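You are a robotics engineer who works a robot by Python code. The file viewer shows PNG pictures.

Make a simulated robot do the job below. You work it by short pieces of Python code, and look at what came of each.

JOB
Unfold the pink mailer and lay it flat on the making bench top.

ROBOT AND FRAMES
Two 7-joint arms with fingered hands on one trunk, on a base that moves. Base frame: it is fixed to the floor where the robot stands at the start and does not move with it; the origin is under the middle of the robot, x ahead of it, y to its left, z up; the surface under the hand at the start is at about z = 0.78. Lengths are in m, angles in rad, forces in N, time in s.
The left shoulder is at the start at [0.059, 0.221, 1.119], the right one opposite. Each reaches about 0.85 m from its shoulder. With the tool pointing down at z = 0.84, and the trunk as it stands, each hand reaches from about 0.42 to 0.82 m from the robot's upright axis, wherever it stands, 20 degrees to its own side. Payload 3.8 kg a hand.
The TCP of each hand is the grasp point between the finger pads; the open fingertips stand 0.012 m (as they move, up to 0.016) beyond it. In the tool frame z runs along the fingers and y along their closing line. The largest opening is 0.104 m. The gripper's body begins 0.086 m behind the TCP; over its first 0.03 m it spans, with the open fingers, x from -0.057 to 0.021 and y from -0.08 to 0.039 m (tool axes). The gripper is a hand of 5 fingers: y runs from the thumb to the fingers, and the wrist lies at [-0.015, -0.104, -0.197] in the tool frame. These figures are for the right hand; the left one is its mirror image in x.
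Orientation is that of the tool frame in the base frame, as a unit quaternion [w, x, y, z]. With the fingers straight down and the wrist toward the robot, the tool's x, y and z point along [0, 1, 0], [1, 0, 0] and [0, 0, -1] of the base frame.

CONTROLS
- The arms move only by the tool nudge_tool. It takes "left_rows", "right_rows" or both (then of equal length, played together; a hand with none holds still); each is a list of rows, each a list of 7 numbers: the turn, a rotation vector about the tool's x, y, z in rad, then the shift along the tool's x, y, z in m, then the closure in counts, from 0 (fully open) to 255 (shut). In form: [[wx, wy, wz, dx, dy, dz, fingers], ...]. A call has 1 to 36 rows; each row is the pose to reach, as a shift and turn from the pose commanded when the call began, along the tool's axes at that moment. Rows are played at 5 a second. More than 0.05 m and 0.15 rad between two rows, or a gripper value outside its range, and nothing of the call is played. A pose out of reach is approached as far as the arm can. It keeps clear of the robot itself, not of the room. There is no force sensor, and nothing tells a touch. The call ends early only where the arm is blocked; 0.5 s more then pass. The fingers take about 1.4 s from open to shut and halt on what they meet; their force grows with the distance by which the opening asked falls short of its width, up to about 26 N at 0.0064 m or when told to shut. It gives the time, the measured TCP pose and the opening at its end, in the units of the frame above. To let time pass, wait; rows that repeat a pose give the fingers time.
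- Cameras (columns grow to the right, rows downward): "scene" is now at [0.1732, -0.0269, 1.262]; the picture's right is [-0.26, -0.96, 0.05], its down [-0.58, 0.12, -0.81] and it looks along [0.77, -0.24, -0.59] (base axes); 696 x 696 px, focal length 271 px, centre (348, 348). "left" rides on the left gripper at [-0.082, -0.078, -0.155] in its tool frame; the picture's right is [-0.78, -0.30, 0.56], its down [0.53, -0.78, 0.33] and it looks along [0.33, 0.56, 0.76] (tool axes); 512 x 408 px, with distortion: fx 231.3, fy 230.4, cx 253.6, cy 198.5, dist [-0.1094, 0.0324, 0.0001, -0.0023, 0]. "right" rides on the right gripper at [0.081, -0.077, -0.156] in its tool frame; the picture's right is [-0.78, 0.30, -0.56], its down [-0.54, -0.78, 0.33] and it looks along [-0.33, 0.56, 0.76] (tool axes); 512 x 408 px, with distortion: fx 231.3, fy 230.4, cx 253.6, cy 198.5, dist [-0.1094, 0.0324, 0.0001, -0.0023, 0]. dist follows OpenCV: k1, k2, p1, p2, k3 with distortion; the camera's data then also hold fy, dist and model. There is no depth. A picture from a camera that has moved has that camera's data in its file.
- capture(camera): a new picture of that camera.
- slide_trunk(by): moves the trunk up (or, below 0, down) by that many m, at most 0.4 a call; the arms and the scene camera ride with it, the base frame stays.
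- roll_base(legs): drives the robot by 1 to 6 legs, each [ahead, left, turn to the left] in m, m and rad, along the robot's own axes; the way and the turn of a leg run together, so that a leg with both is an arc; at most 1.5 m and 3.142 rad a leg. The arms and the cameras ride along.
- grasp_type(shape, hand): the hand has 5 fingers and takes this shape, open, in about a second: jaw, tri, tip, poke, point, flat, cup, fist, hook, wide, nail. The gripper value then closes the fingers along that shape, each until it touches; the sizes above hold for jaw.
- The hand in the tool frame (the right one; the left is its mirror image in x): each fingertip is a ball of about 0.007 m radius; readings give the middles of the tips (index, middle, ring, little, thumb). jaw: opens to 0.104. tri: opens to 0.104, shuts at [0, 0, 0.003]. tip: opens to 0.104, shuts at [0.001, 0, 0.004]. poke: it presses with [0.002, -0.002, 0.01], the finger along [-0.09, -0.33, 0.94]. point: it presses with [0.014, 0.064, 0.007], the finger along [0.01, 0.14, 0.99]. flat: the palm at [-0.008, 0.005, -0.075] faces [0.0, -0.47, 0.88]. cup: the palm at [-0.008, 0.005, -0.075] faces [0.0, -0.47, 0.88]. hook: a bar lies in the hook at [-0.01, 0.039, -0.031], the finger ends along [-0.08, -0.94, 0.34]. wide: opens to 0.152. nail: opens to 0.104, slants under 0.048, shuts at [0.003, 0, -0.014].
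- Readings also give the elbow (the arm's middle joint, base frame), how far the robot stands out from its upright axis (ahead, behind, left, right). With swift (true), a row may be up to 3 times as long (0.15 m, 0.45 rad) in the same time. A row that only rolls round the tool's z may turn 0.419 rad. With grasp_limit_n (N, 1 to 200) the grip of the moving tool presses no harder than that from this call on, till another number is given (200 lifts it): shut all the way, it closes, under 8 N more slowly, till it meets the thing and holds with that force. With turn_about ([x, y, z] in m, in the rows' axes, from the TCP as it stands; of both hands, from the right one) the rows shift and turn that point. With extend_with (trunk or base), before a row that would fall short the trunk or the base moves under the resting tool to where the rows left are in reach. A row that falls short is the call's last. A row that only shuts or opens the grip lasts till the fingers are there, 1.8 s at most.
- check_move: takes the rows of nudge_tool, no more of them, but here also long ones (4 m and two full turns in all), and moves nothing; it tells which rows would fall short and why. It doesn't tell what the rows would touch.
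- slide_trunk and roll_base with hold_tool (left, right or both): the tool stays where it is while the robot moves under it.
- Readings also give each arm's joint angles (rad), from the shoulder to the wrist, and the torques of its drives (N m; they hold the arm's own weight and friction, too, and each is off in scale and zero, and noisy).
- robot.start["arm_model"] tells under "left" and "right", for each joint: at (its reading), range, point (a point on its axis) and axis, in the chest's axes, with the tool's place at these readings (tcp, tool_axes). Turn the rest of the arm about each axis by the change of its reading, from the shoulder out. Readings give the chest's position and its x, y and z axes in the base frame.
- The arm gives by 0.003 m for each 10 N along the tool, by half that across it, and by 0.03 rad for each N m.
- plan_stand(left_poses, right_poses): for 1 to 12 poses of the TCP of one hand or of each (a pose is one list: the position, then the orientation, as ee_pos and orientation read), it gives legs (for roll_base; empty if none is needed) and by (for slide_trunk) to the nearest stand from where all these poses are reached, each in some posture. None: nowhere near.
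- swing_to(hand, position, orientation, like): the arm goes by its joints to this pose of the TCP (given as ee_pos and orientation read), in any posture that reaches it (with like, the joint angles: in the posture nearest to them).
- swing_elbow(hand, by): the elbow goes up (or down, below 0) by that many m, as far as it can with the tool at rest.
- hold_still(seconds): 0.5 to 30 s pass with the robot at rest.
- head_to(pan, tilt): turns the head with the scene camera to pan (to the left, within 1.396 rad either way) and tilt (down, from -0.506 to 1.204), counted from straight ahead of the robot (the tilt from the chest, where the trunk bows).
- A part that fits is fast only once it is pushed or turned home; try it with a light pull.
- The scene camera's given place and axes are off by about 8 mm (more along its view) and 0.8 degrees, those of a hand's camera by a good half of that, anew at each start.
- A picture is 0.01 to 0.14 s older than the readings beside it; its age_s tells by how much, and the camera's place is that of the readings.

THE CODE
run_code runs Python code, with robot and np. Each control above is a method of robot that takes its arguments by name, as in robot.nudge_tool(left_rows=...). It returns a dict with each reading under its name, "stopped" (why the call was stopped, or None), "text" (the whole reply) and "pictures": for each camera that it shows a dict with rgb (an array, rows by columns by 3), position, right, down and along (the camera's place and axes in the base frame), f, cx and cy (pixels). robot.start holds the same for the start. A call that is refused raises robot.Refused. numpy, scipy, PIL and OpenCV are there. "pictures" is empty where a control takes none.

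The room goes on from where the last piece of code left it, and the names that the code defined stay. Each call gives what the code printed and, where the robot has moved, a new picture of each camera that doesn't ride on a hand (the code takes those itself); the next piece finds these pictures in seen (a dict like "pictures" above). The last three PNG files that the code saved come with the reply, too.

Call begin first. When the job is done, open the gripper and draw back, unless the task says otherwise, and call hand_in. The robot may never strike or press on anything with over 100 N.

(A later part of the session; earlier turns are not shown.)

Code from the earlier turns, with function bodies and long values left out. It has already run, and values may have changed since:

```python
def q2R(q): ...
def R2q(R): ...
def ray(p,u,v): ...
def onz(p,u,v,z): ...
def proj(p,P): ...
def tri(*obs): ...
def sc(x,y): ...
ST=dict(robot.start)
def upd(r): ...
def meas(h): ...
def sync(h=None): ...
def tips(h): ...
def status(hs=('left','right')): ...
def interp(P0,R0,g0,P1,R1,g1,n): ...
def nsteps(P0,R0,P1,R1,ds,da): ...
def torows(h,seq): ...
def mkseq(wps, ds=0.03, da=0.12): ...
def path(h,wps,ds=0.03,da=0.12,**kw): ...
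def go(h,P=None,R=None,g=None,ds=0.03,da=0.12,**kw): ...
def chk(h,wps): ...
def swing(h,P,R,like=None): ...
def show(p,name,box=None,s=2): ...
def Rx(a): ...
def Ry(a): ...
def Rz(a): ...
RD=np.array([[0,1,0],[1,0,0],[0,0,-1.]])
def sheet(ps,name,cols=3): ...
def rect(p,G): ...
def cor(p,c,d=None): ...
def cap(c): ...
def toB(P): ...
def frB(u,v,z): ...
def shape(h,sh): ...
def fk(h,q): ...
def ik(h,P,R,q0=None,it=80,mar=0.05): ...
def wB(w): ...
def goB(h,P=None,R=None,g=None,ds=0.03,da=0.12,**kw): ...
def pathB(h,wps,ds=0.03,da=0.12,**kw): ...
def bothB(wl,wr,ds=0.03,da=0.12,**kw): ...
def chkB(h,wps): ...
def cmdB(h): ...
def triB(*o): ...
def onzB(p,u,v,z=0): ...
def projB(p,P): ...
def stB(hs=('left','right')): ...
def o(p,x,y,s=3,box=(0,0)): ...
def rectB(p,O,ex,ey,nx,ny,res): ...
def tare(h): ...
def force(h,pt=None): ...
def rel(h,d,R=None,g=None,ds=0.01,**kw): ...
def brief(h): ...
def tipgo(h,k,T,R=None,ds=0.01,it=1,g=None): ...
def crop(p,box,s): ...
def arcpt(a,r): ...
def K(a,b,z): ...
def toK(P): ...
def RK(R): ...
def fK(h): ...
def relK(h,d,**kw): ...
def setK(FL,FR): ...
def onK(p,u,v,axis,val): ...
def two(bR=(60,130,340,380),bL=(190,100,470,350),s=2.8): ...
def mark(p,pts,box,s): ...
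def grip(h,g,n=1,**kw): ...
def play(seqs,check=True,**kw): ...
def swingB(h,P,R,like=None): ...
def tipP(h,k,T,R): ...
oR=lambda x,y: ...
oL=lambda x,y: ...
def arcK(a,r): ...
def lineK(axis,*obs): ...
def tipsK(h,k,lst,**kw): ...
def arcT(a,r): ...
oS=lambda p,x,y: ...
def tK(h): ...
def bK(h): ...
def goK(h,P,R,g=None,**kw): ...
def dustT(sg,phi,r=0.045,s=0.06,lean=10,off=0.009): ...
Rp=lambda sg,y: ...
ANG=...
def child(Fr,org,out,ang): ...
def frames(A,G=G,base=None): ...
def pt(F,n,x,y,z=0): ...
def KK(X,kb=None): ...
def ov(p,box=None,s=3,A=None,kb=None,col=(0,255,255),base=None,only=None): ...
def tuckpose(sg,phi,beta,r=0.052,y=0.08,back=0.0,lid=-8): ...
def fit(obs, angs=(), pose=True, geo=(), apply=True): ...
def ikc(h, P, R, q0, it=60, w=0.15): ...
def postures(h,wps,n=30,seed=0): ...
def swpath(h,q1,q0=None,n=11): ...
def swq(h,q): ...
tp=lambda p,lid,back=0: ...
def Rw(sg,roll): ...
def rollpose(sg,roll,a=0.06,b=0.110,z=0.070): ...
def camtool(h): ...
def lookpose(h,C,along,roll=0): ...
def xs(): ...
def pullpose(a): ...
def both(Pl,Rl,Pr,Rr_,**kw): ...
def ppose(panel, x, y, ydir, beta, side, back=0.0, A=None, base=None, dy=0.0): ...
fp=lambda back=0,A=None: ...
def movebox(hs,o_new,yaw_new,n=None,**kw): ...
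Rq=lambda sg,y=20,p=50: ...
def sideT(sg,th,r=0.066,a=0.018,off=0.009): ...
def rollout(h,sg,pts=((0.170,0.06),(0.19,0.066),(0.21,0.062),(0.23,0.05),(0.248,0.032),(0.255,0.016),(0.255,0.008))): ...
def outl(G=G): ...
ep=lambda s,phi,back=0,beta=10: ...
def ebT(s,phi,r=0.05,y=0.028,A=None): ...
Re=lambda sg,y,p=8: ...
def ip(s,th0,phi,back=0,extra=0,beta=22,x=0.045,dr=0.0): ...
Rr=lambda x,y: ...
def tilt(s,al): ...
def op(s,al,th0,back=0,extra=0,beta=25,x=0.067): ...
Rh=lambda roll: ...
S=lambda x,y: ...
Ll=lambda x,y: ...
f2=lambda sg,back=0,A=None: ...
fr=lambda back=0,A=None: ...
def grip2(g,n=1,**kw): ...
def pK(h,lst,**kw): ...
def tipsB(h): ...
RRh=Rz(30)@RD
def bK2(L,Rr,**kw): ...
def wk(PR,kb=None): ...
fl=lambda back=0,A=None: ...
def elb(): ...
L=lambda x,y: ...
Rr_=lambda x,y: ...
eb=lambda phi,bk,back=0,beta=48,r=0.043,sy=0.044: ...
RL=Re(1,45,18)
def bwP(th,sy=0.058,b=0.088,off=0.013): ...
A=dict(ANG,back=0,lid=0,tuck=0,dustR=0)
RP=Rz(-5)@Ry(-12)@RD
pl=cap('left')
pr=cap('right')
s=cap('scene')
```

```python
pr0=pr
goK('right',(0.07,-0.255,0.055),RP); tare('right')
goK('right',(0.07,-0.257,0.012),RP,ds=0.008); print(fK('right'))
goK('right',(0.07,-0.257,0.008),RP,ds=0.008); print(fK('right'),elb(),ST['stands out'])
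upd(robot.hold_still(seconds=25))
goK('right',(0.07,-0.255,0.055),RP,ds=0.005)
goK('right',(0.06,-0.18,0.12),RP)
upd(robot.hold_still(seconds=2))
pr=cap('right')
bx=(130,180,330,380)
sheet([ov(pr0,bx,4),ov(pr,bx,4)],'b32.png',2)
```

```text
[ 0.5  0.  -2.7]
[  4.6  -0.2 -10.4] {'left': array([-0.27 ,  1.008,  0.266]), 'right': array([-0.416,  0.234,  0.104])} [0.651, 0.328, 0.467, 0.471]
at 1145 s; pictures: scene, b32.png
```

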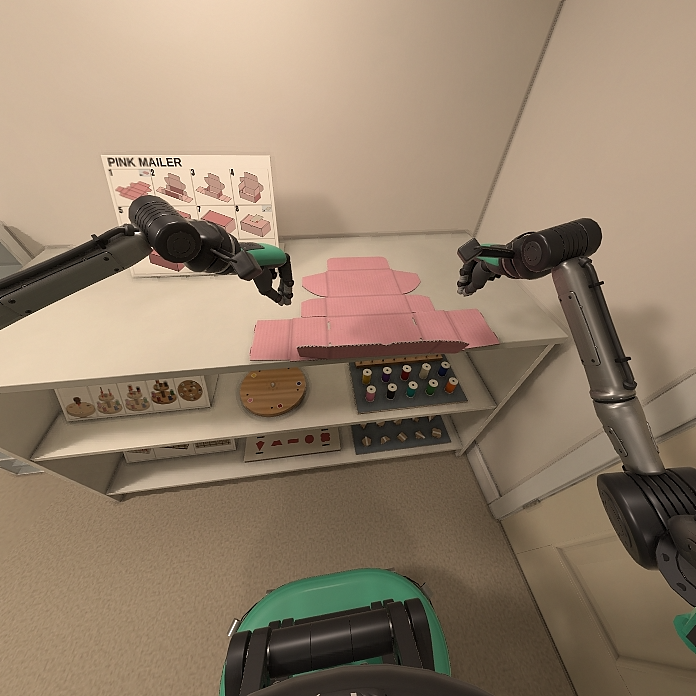

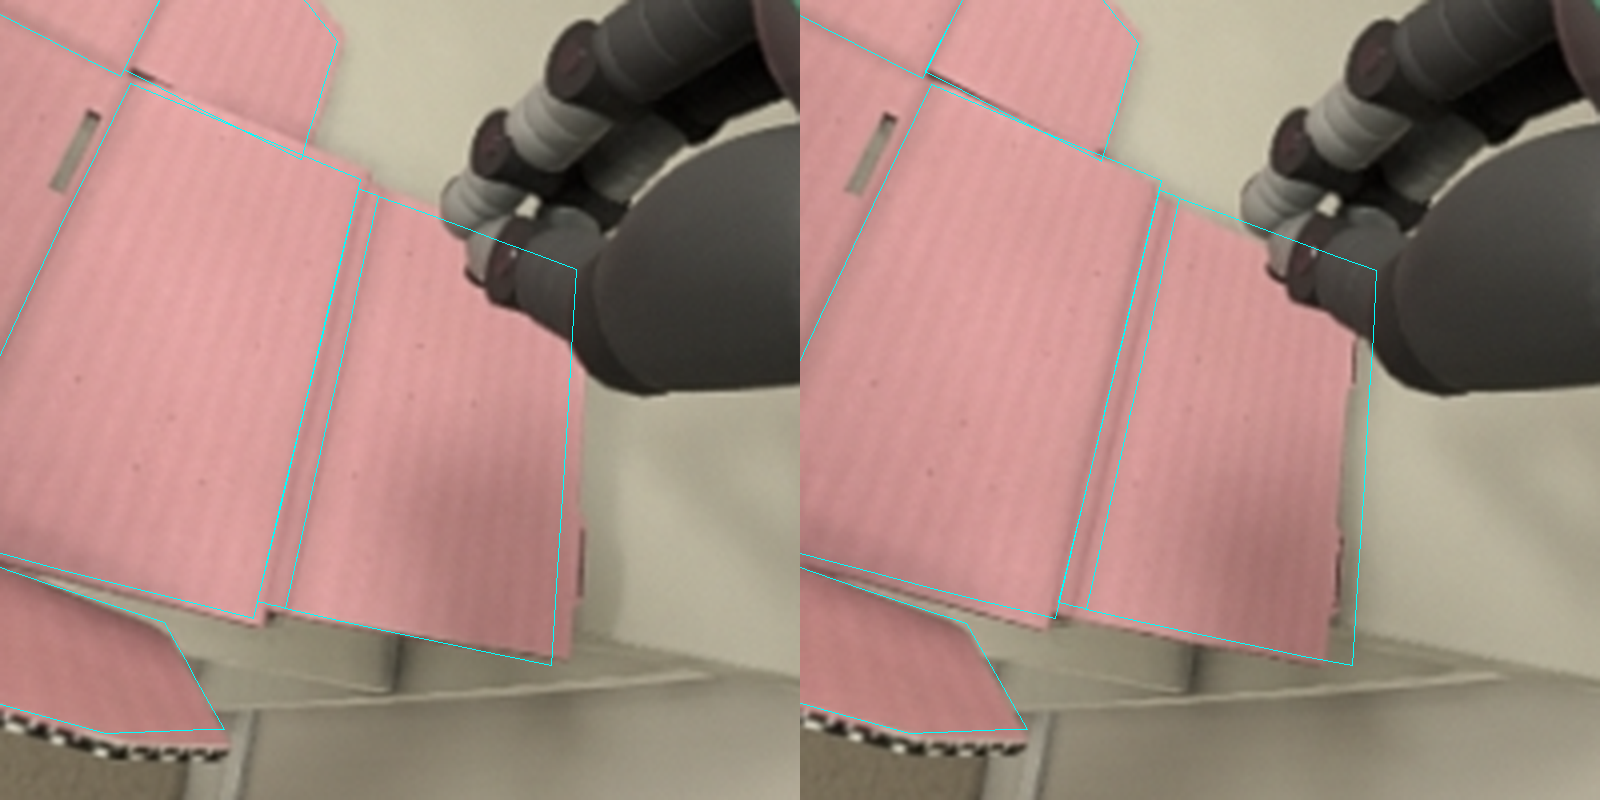

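View /workdir/runs/start0/b32.png

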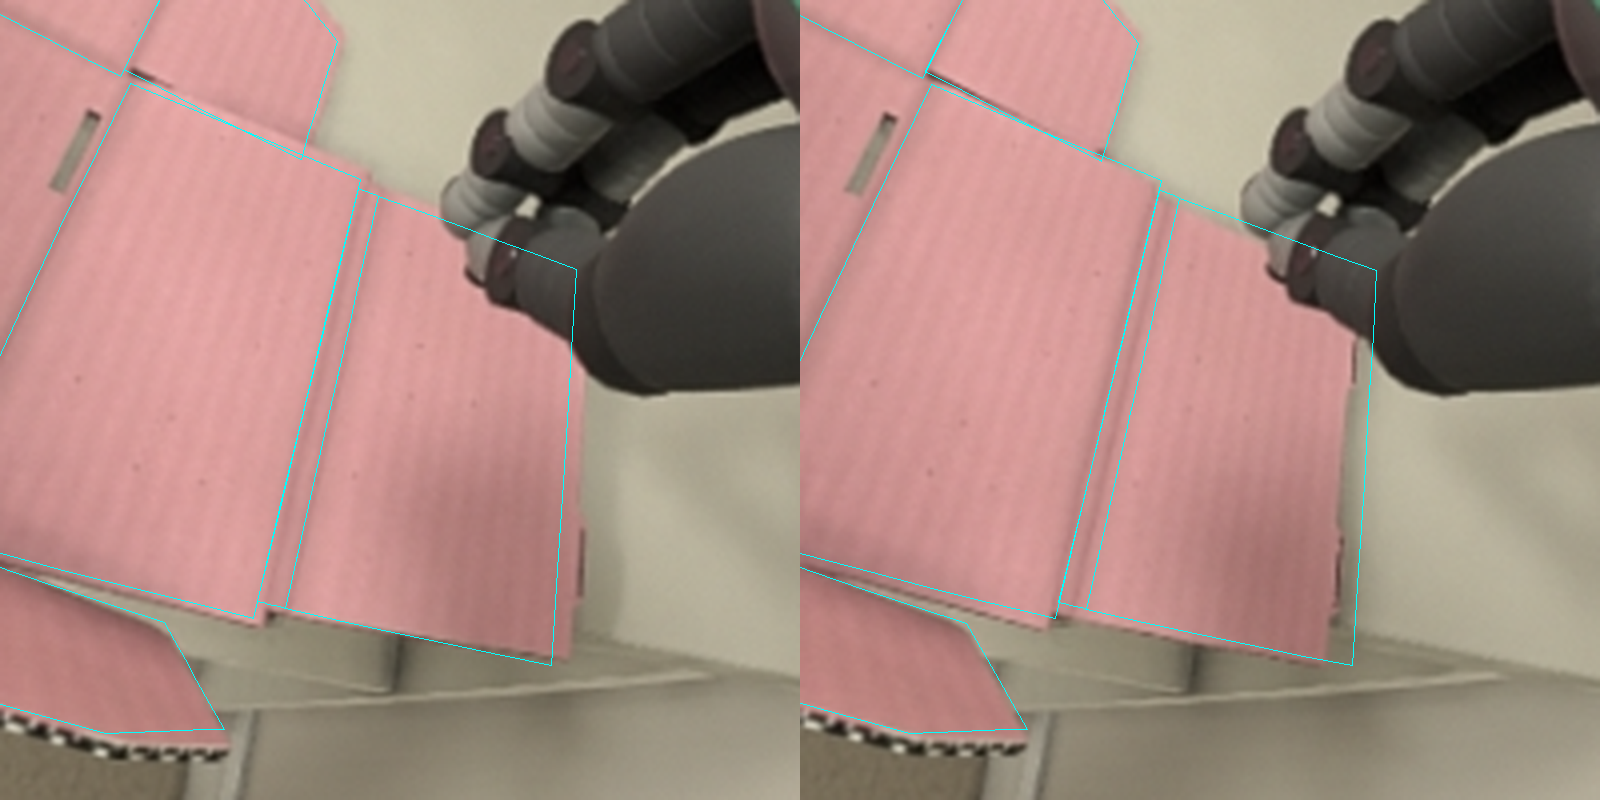

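```python
b0=(130,180)
for p_,pts in ((pr0,[(570,657),(264,622),(371,171)]),(pr,[(1325-800,661),(1048-800,627),(1160-800,180)])):
    fit([(o(p_,*pts[0],4,b0),'inR','Hi','-Wi',0.0015),(o(p_,*pts[1],4,b0),'outR','Ho','-Wo',0.0015),(o(p_,*pts[2],4,b0),'outR','Ho','Wo',0.0015)],['outR','inR'],pose=False,apply=False)
s=cap('scene')
A=dict(ANG,outR=0,spR=0,inR=0)
sheet([ov(s,(400,280,520,370),7,A=A)],'b33.png',1)
```

```text
KB [-0.0103  0.4697  0.    ] -2.2 {'outR': np.float64(11.0), 'inR': np.float64(0.0)} {} res [1.1 2.  0.8]
KB [-0.0103  0.4697  0.    ] -2.2 {'outR': np.float64(4.5), 'inR': np.float64(-4.1)} {} res [2.3 2.  1.1]
at 1145 s; pictures: b33.png
```

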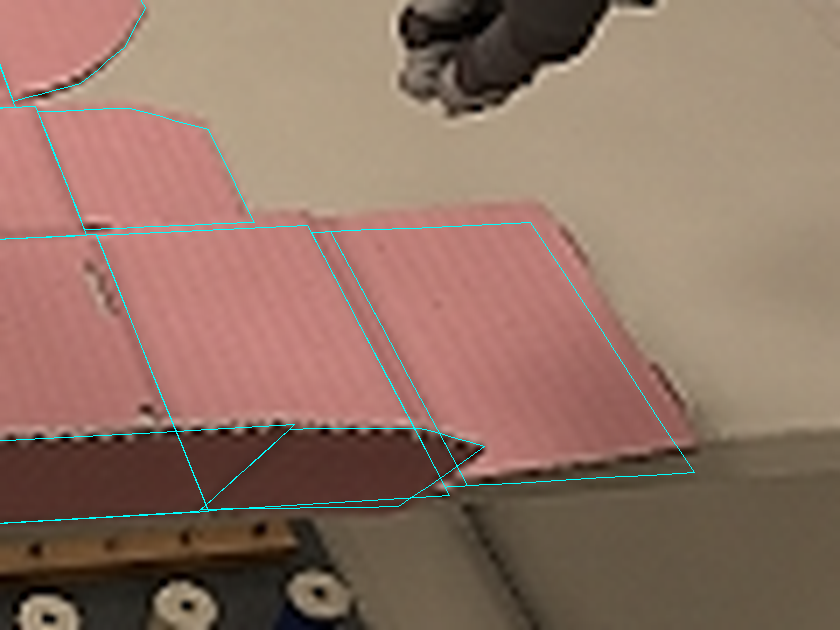

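```python
ANG.update(outR=4.5,spR=-1,inR=-1.5)
RLh=Rz(-35)@RD; RF=Rz(15)@Ry(-5)@RD
def fwP(th,r=0.06,b=-0.065,off=0.012):
    t=np.radians(th); n=np.array([np.sin(t),0,np.cos(t)])
    return np.array([0.0015-r*np.cos(t),b,0.0015+r*np.sin(t)])+off*n
print(chkB('right',[wk((fwP(66,off=0.04)+[0,0,0.05],RF)),wk((fwP(66,off=0.025),RF)),wk((fwP(30),RF)),wk((fwP(0),RF)),wk((fwP(-25),RF))]))
goK('left',(0.09,0.07,0.12),RLh)
goK('left',(0.09,0.07,0.03),RLh); tare('left')
goK('left',(0.09,0.07,0.010),RLh,ds=0.007); print(fK('left'))
goK('left',(0.09,0.07,0.007),RLh,ds=0.007); print(fK('left'))
goK('right',fwP(66,off=0.04)+[0,0,0.05],RF)
goK('right',fwP(66,off=0.03),RF)
print(elb(),ST['right_joint angles'])
pK('right',[(fwP(th),RF) for th in (68,58,48,38,28,18,8,0)],ds=0.008)
A=dict(ANG,front=0)
pl=cap('left'); pr=cap('right')
sheet([ov(pl,s=2,A=A),ov(pr,s=2,A=A)],'b34.png',2)
print(elb(),ST['right_joint angles'])
```

```text
every row is in reach
[-0.2 -0.  -4.7]
[-0.1  1.1 -7.3]
{'left': array([-0.22 ,  0.849,  0.24 ]), 'right': array([-0.389,  0.256,  0.095])} [0.522, 0.529, -0.197, 2.011, 0.534, -1.435, 0.192]
{'left': array([-0.22 ,  0.849,  0.24 ]), 'right': array([-0.466,  0.246,  0.076])} [0.208, 0.572, -0.141, 2.189, 0.469, -1.309, 0.227]
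at 1155 s; pictures: scene
```

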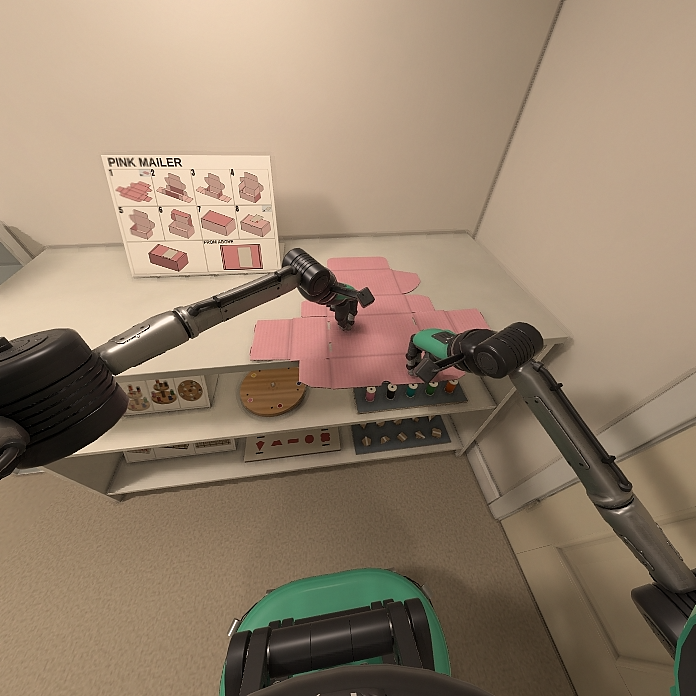

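View /workdir/runs/start0/b34.png

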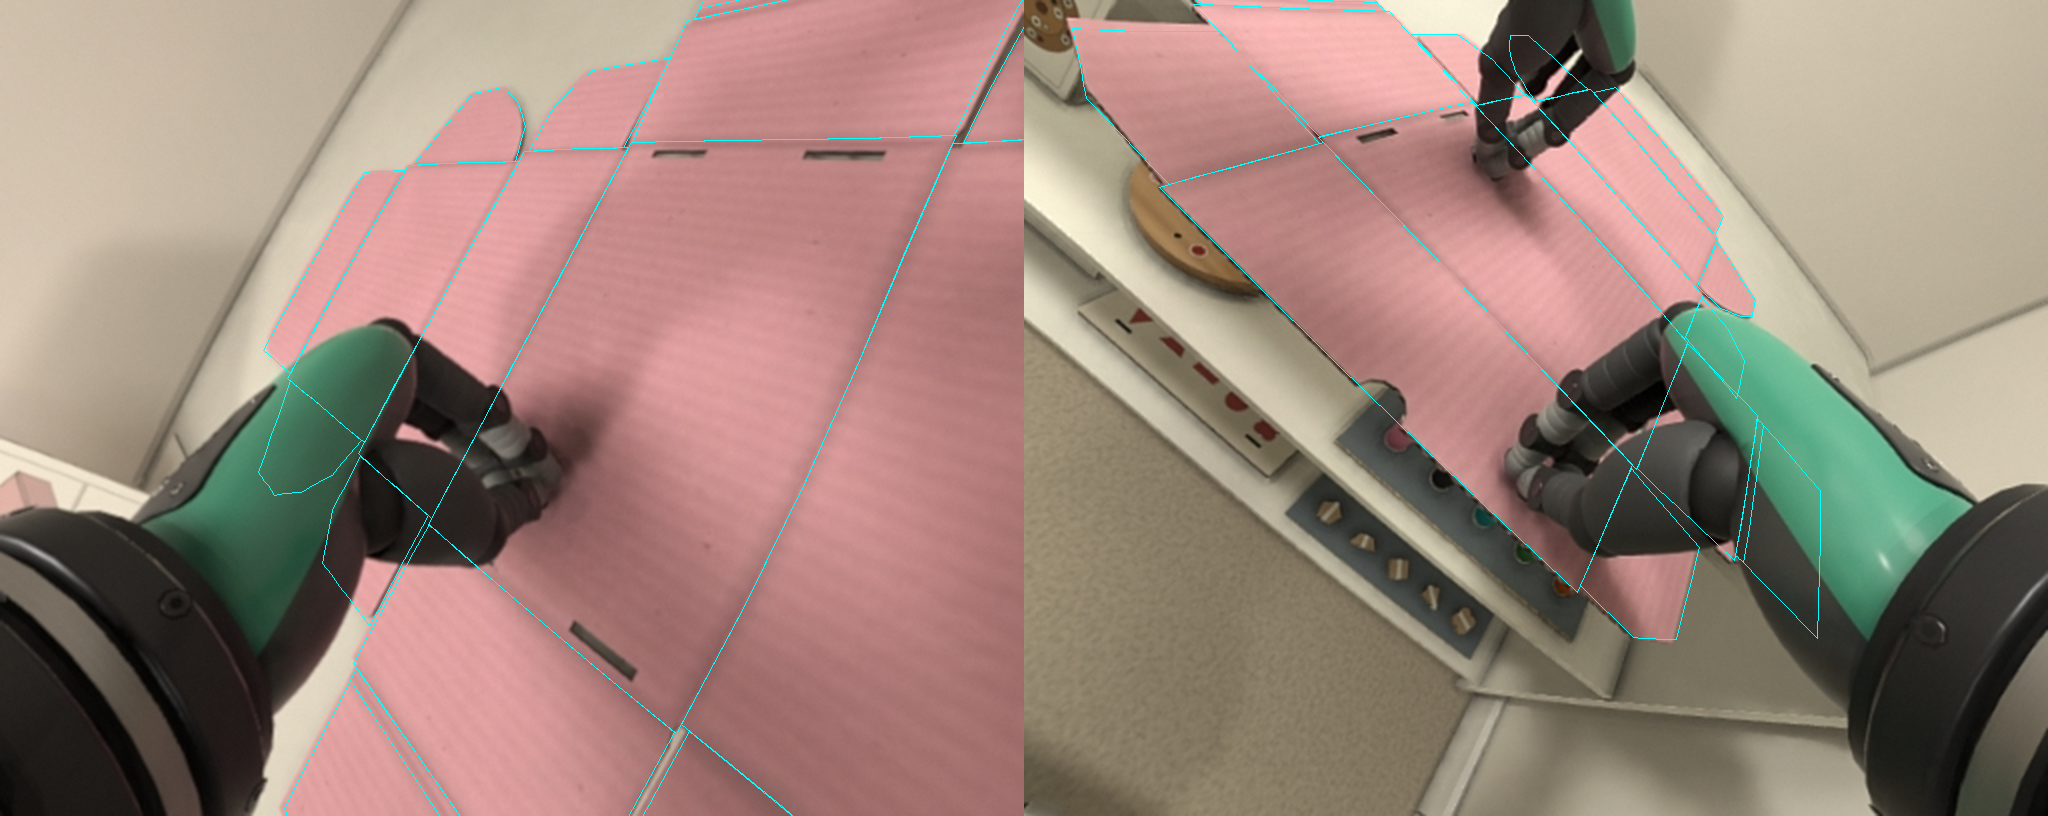

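```python
pK('right',[(fwP(th),RF) for th in (-8,-15)],ds=0.006)
upd(robot.hold_still(seconds=3))
pK('right',[(fwP(th),RF) for th in (-5,5,15)],ds=0.006)
goK('right',fwP(15)+[-0.02,-0.01,0.04],RF)
pl=cap('left'); pr=cap('right'); ANG['front']=0
sheet([ov(pl,s=2),ov(pr,s=2)],'b35.png',2)
```

```text
at 1162 s; pictures: scene
```

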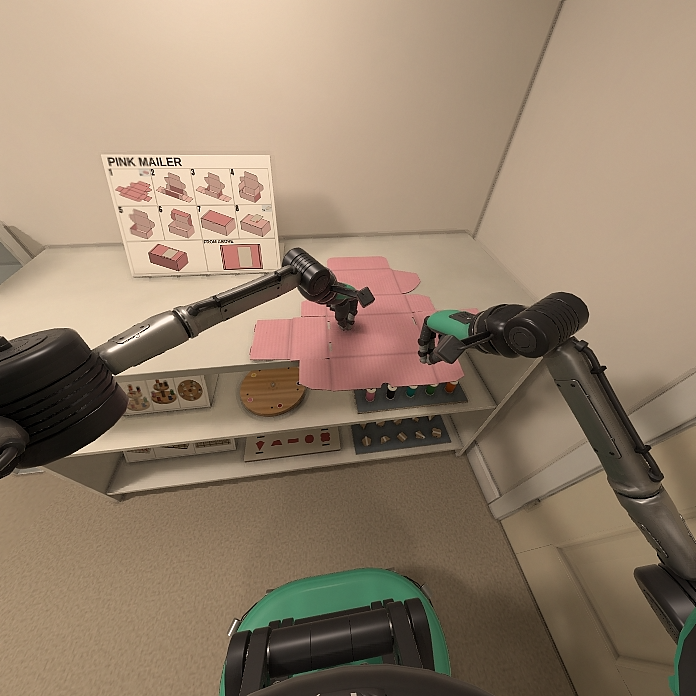

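View /workdir/runs/start0/b35.png

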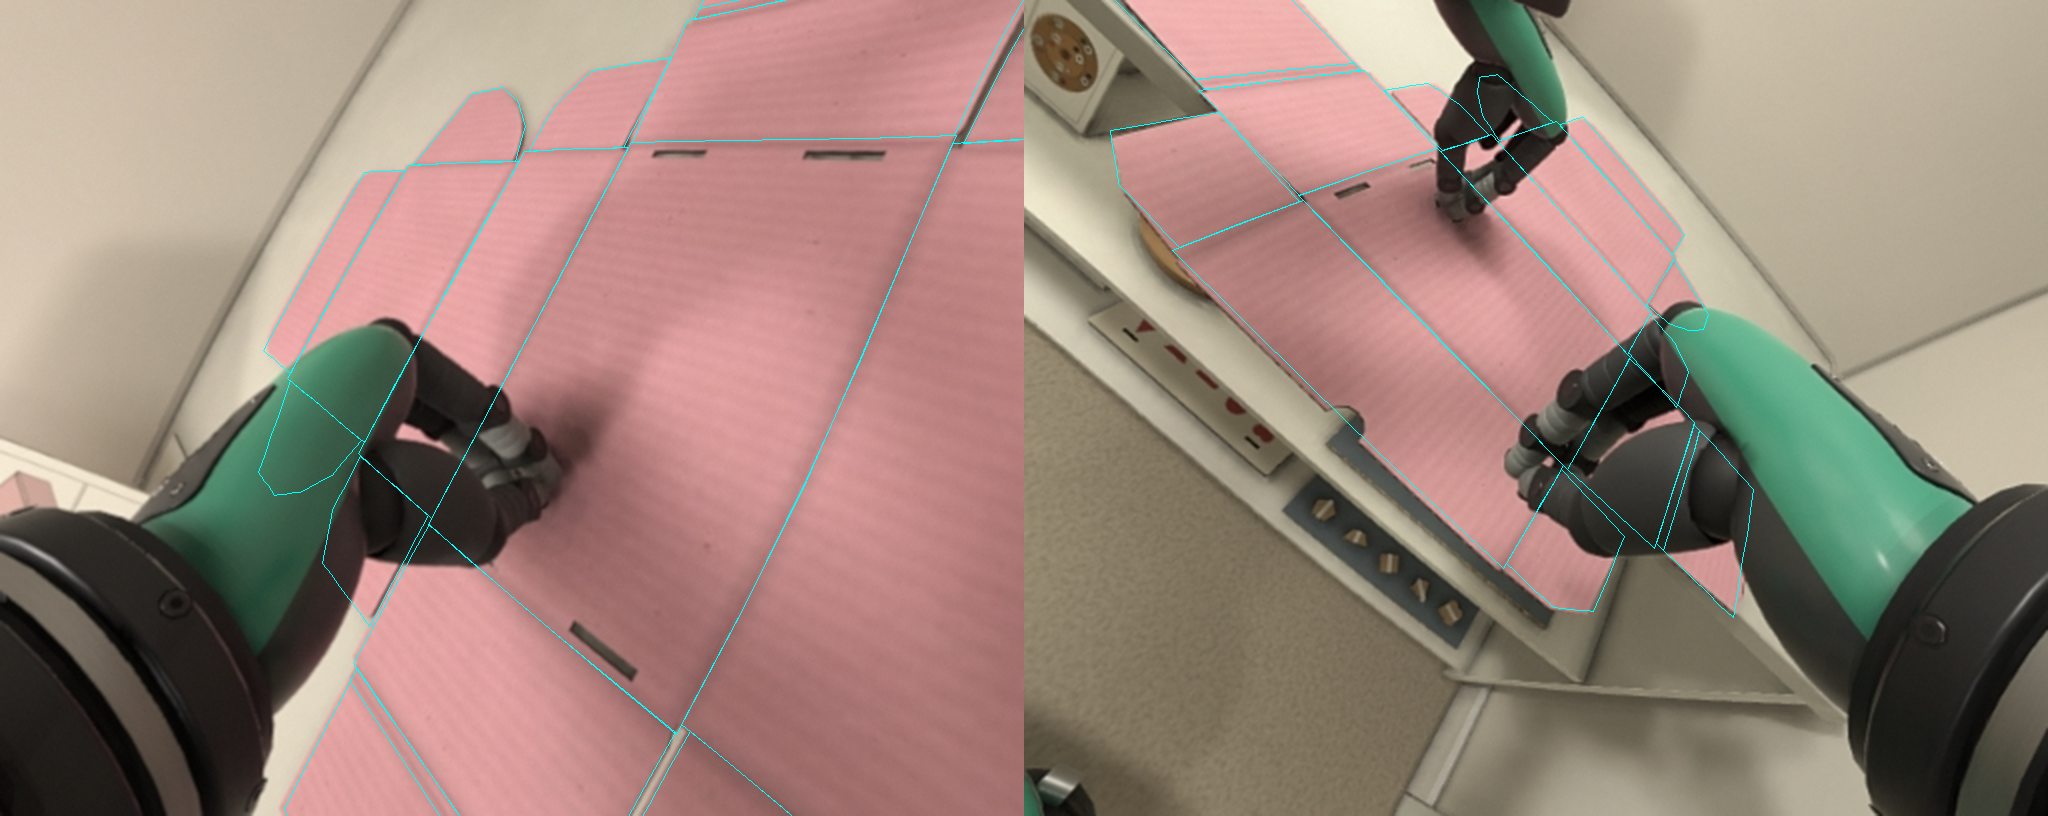

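```python
goK('left',(0.09,0.07,0.03),RLh,ds=0.01)
goK('left',(0.05,0.14,0.12),Re(1,20,10))
upd(robot.roll_base(legs=[[-0.17,0,0]])); sync()
print(ST['stopped'],elb(),ST['stands out']); bK('left'); bK('right')
for roll in (-40,-20,0,20,40):
    P,R=lookpose('left',(-0.33,0.10,0.05),(1,-0.05,-0.15),roll)
    print(roll,np.round(P,3),'wrist',np.round(P+R@np.array([0.015,-0.104,-0.197]),3),chkB('left',[wk((P+[0,0,0.08],R)),wk((P,R))]))
```

```text
None {'left': array([-0.411,  0.958,  0.266]), 'right': array([-0.632,  0.234,  0.086])} [0.652, 0.347, 0.409, 0.458]
l cmdK [-0.12    0.1311  0.119 ] idx [-0.1202  0.1213  0.1149] th [-0.1211  0.1315  0.1163] F [-0.5  1.9  1.3] q [ 1.5   0.52 -1.34  1.7   0.76 -1.11  0.87]
r cmdK [-0.243  -0.0801  0.0686] idx [-0.2405 -0.0709  0.0646] th [-0.244  -0.0791  0.0667] F [ 2.6  2.  -6. ] q [ 0.25  0.6  -0.06  2.3   0.56 -1.47  0.24]
-40 [-0.149  0.067 -0.005] wrist [-0.358  0.133 -0.049] left hand would fall short: row 2 (row 2: joint 7 at its end (1 is at the shoulder); short by 0.079 m and 0.0 rad; another posture of the arm reaches the last pose; with extend_with the robot looks for a place from which the rows are in reach)
-20 [-0.149  0.078 -0.011] wrist [-0.354  0.166 -0.033] every row is in reach
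0 [-0.149  0.091 -0.014] wrist [-0.349  0.191 -0.006] every row is in reach
20 [-0.148  0.103 -0.012] wrist [-0.343  0.205  0.028] every row is in reach
40 [-0.147  0.114 -0.005] wrist [-0.337  0.207  0.065] every row is in reach
at 1166 s; pictures: scene
```

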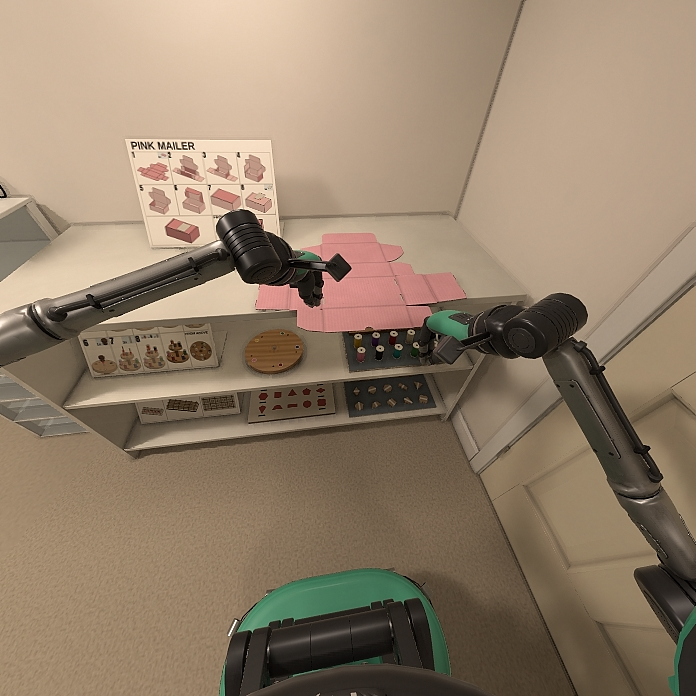

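```python
goK('right',(-0.19,-0.17,0.16),Rz(0)@Ry(-15)@RD)
P,R=lookpose('left',(-0.27,0.04,0.03),(1,-0.05,-0.42),0)
print(np.round(P,3),chkB('left',[wk((P+[-0.03,0,0.13],R)),wk((P,R))]))
pK('left',[(P+[-0.03,0,0.15],R),(P+[-0.02,0,0],R),(P,R)])
pl=cap('left')
A0={k:0 for k in ANG}
sheet([crop(pl,(60,50,460,170),4),ov(pl,(60,50,460,170),4,A=A0)],'b36.png',1)
```

```text
[-0.11   0.032 -0.076] every row is in reach
at 1171 s; pictures: scene, b36.png
```

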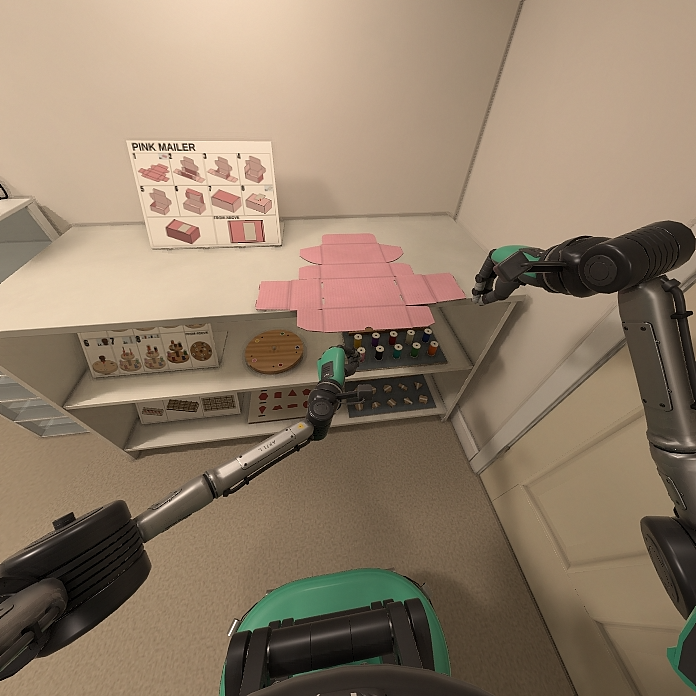

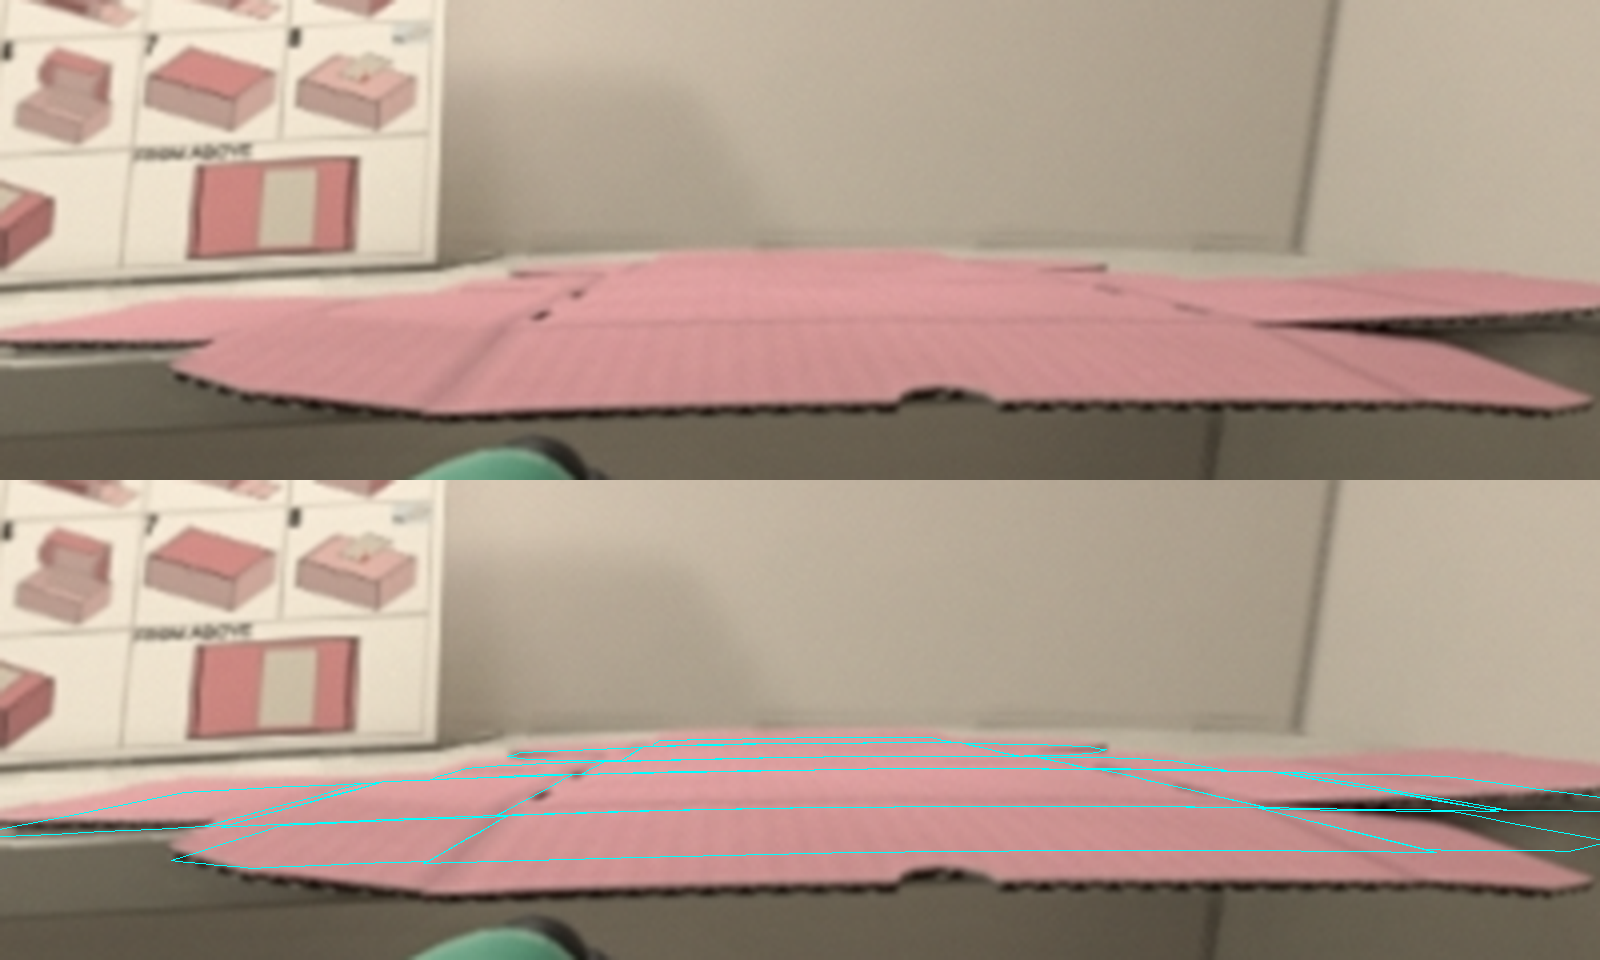

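View /workdir/runs/start0/b36.png

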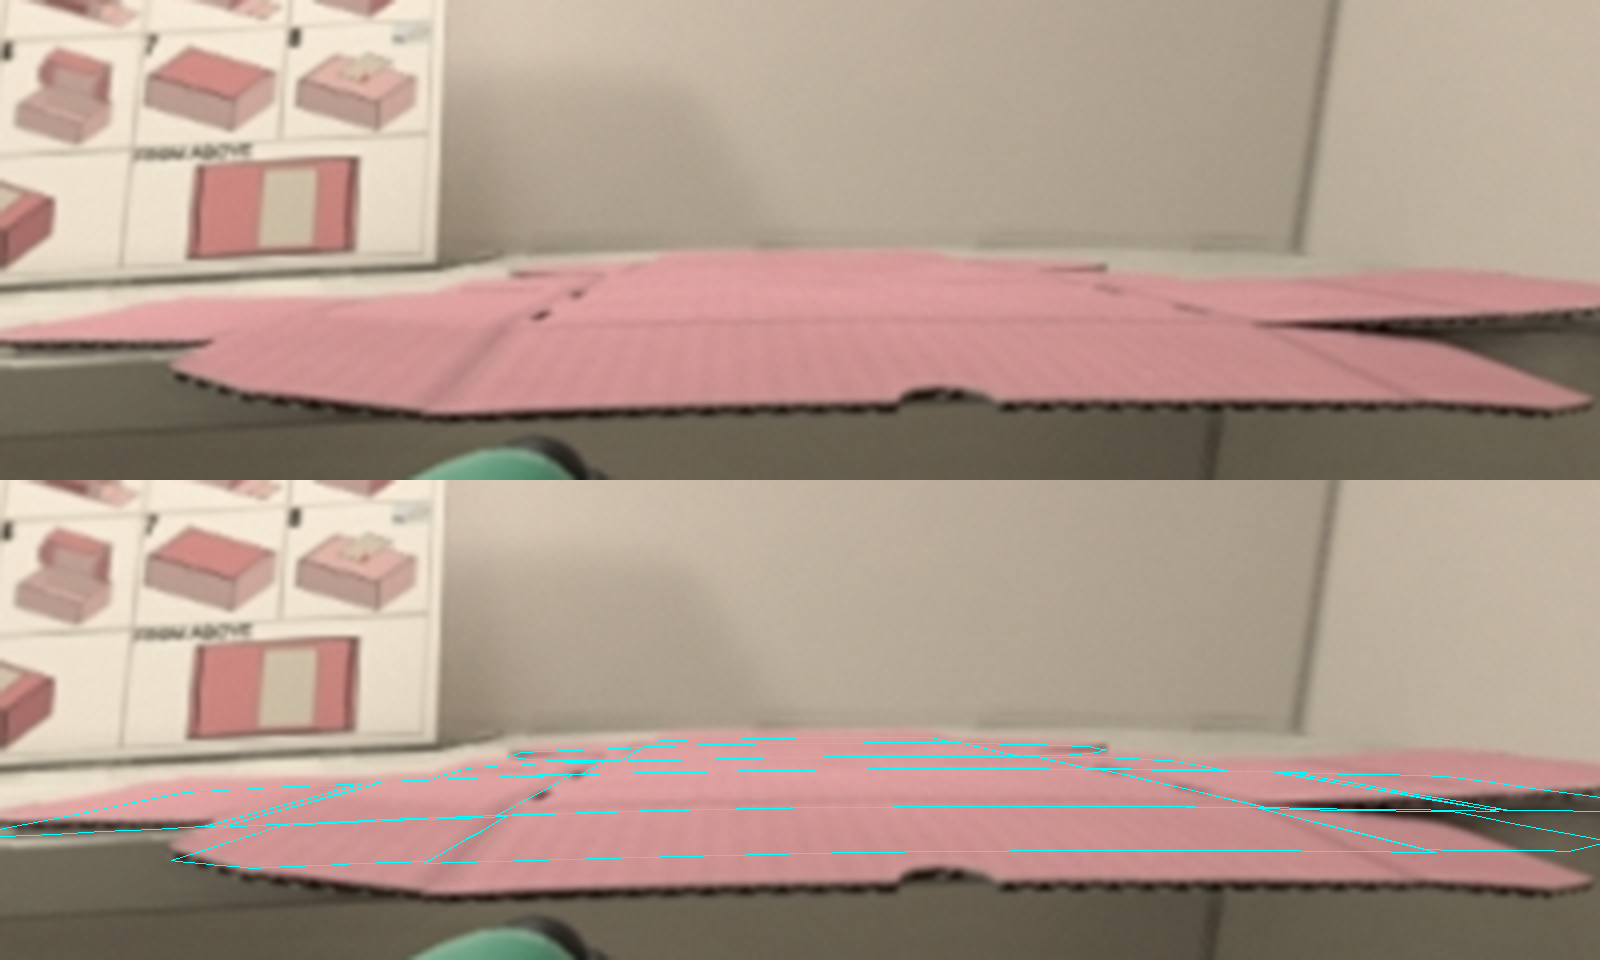

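```python
PLOOK=(P.copy(),R.copy())
pK('left',[(P+[-0.03,0,0],R),(P+[-0.04,0.02,0.15],R)])
ANG.update(front=-6,efL=8,efR=0)
RE=Re(1,15,3)
E=np.array([-0.031,0.161,0.0])
goK('left',E+[0,0,0.07],RE)
goK('left',E+[0,0,0.022],RE)
goK('left',E+[0,0,-0.003],RE,ds=0.005)
A=dict(ANG,front=-9,efL=-14)
pl=cap('left'); pr=cap('right')
sheet([ov(pl,s=2,A=A),ov(pr,s=2,A=A)],'b37.png',2)
```

```text
at 1177 s; pictures: scene
```

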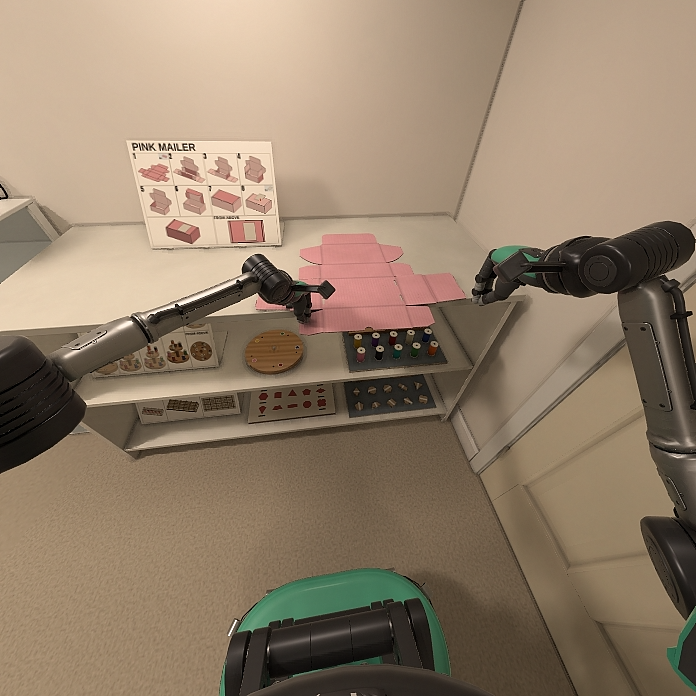

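View /workdir/runs/start0/b37.png

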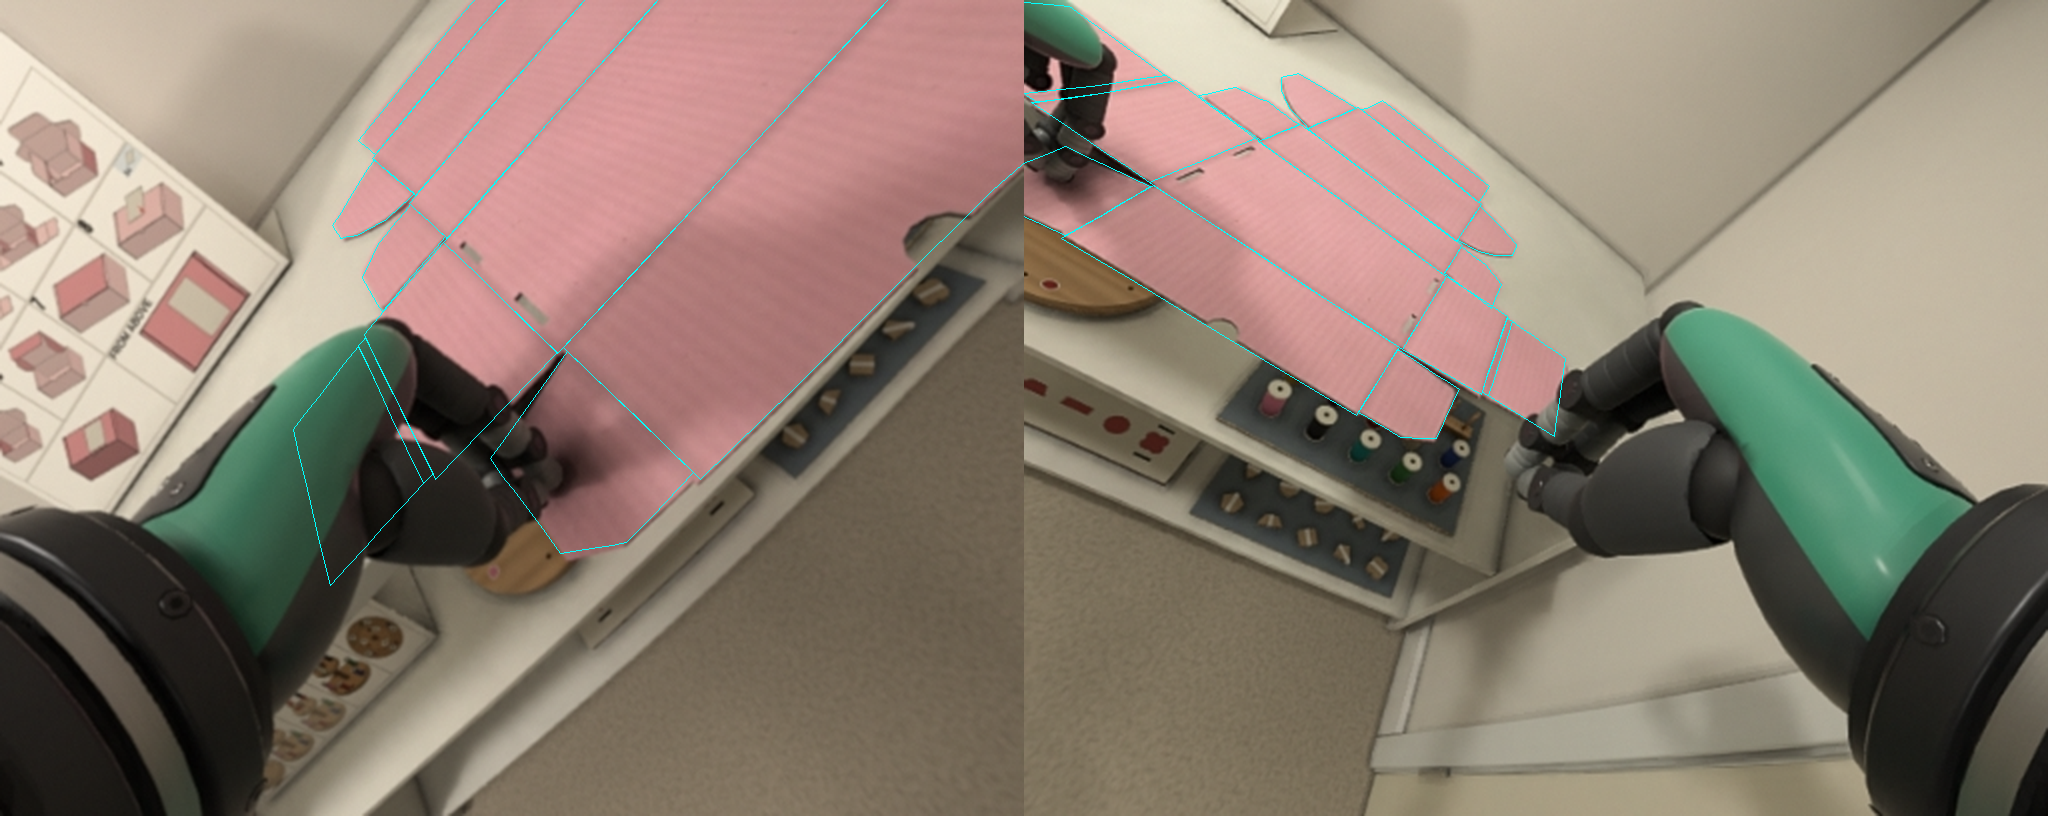

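```python
upd(robot.hold_still(seconds=1))
goK('left',E+[0,0,0.025],RE,ds=0.006)
goK('left',E+[-0.08,-0.03,0.08],RE)
P,R=PLOOK
def look():
    P,R=PLOOK
    pK('left',[(P+[-0.04,0,0.15],R),(P+[-0.03,0,0],R),(P,R)])
    p=cap('left')
    pK('left',[(P+[-0.03,0,0],R),(P+[-0.04,0.02,0.15],R)])
    return p
pl=look()
sheet([crop(pl,(40,80,490,170),4),ov(pl,(40,80,490,170),4,A=A0)],'b38.png',1)
```

```text
at 1186 s; pictures: scene, b38.png
```

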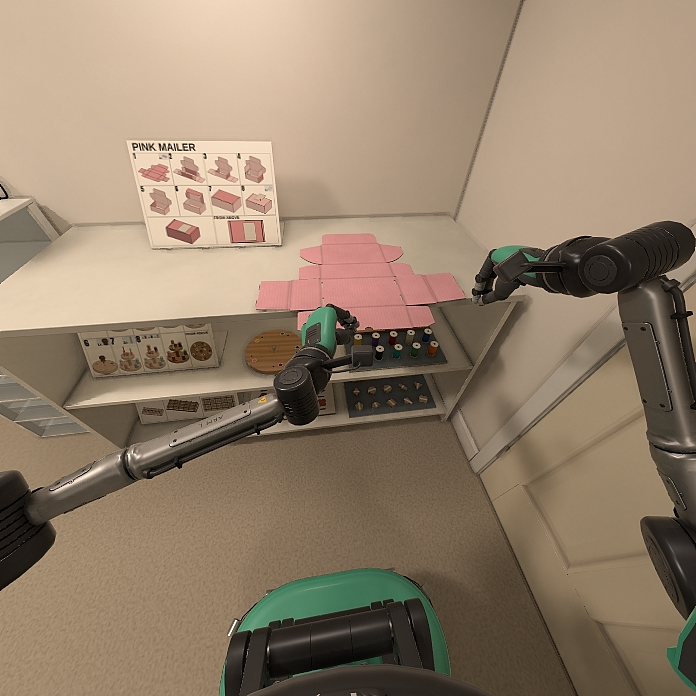

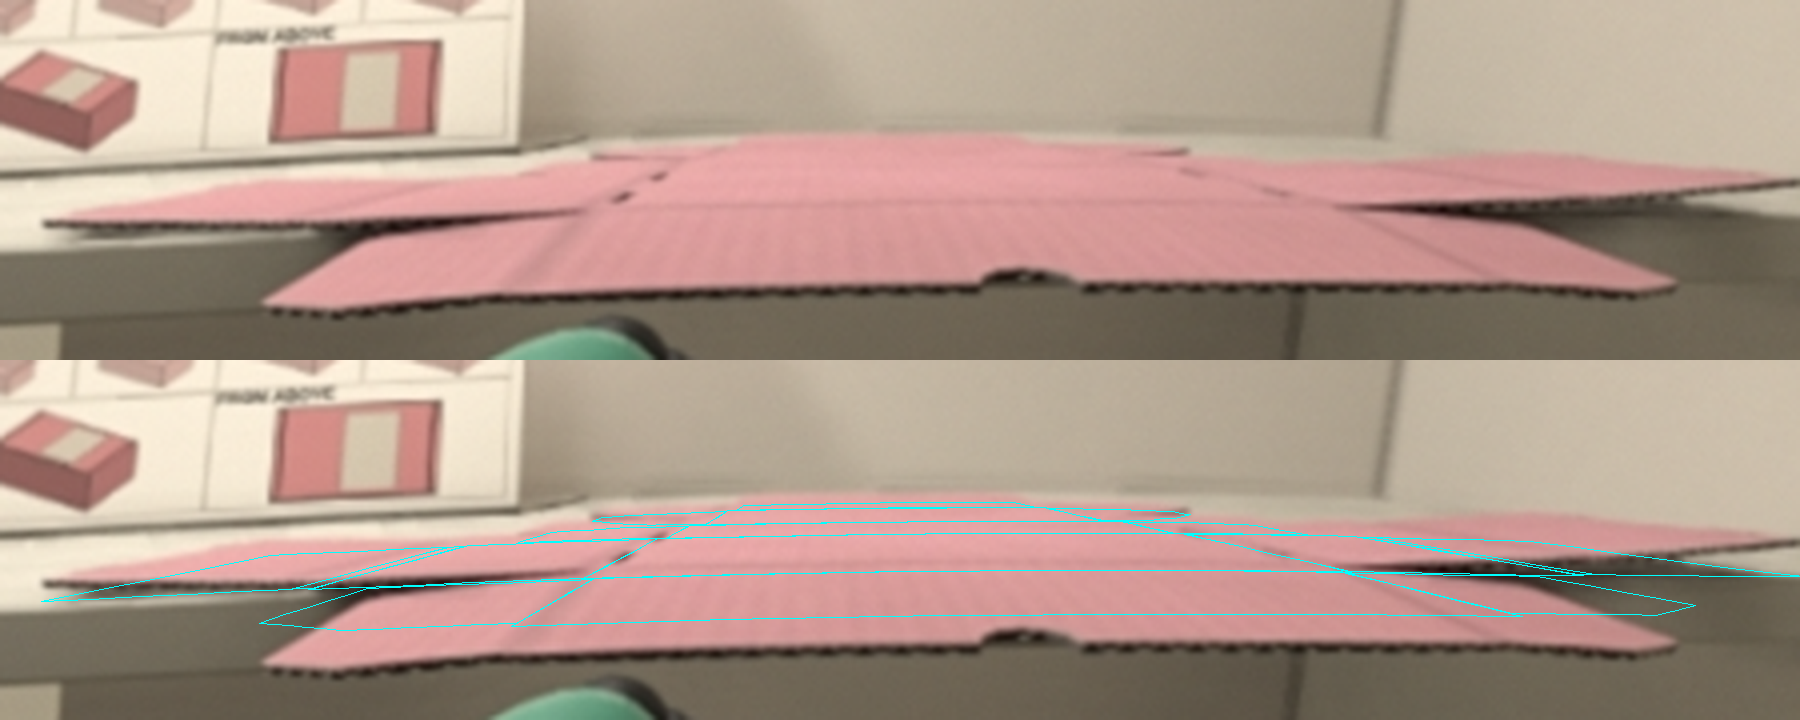

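```python
ANG.update(front=-6,efL=-3,efR=-2)
def eP(sd,back=0,d=(0,0,0)):
    P,R=ep(sd,ANG['ef'+sd],back,22); return P+np.array(d),R
for h,sd in (('left','L'),('right','R')):
    P,R=eP(sd); sx=-1 if h=='left' else 1
    print(h,np.round(P,3),'wrist',np.round(P+R@np.array([-0.015*sx,-0.104,-0.197]),3))
    W=[wk(eP(sd,0.09,(0,0,0.05))),wk(eP(sd,0.06)),wk(eP(sd)),wk(eP(sd,0,(0.045,0,0.015)))]
    print(chkB(h,W)); postures(h,W,n=10)
print(elb(),ST['robot x, y, heading'])
```

```text
left [-0.056  0.147 -0.004] wrist [-0.221  0.229 -0.131]
left hand would fall short: row 3, 4 (row 3: joint 7 at its end (1 is at the shoulder); short by 0.059 m and 0.0 rad; the last pose is in reach with the trunk moved by -0.1 m; with extend_with the robot looks for a place from which the rows are in reach)
-2.12 0.0484 [ 0.39  0.06 -0.41  1.06  0.09  1.11  0.08] [ 0.83 -0.1  -0.48  0.4   0.14  1.25  0.09]
-2.17 0.0508 [ 0.68  0.35 -1.15  1.06  0.91  1.28 -0.27] [ 0.94 -0.   -1.14  0.4   0.82  1.31 -0.02]
-3.84 0.0774 [ 0.91  0.39 -1.58  1.06 -1.85 -1.46  2.78] [ 1.05  0.02 -1.63  0.41 -1.77 -1.4   2.88]
right [-0.056 -0.147 -0.004] wrist [-0.221 -0.231 -0.129]
right hand would fall short: row 3, 4 (row 3: the arm is stretched; short by 0.047 m and 0.0 rad; the last pose is in reach with the trunk moved by -0.1 m; with extend_with the robot looks for a place from which the rows are in reach)
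-1.77 0.0415 [ 0.33  0.28  0.16  1.   -0.22  1.27  0.63] [ 0.82  0.22  0.03  0.36 -0.24  1.4   0.52]
-1.84 0.0423 [ 0.59 -0.12  0.99  1.    1.99 -1.55 -2.18] [ 0.92  0.06  1.07  0.36  1.86 -1.51 -2.51]
-1.86 0.0434 [ 0.37  0.57 -0.37  1.    0.39  1.3   0.35] [ 0.85  0.32 -0.5   0.36  0.25  1.39  0.44]
-1.88 0.0437 [ 0.44  0.02  0.63  1.   -0.78  1.4   0.86] [ 0.84  0.13  0.53  0.36 -0.72  1.44  0.59]
-1.91 0.0443 [ 0.59  0.79 -0.98  1.    0.91  1.44  0.16] [ 0.91  0.39 -0.98  0.36  0.71  1.42  0.36]
{'left': array([-0.47 ,  0.943,  0.136]), 'right': array([-0.595,  0.221,  0.104])} [-0.357, -0.1686, -0.077]
at 1186 s; pictures: scene
```

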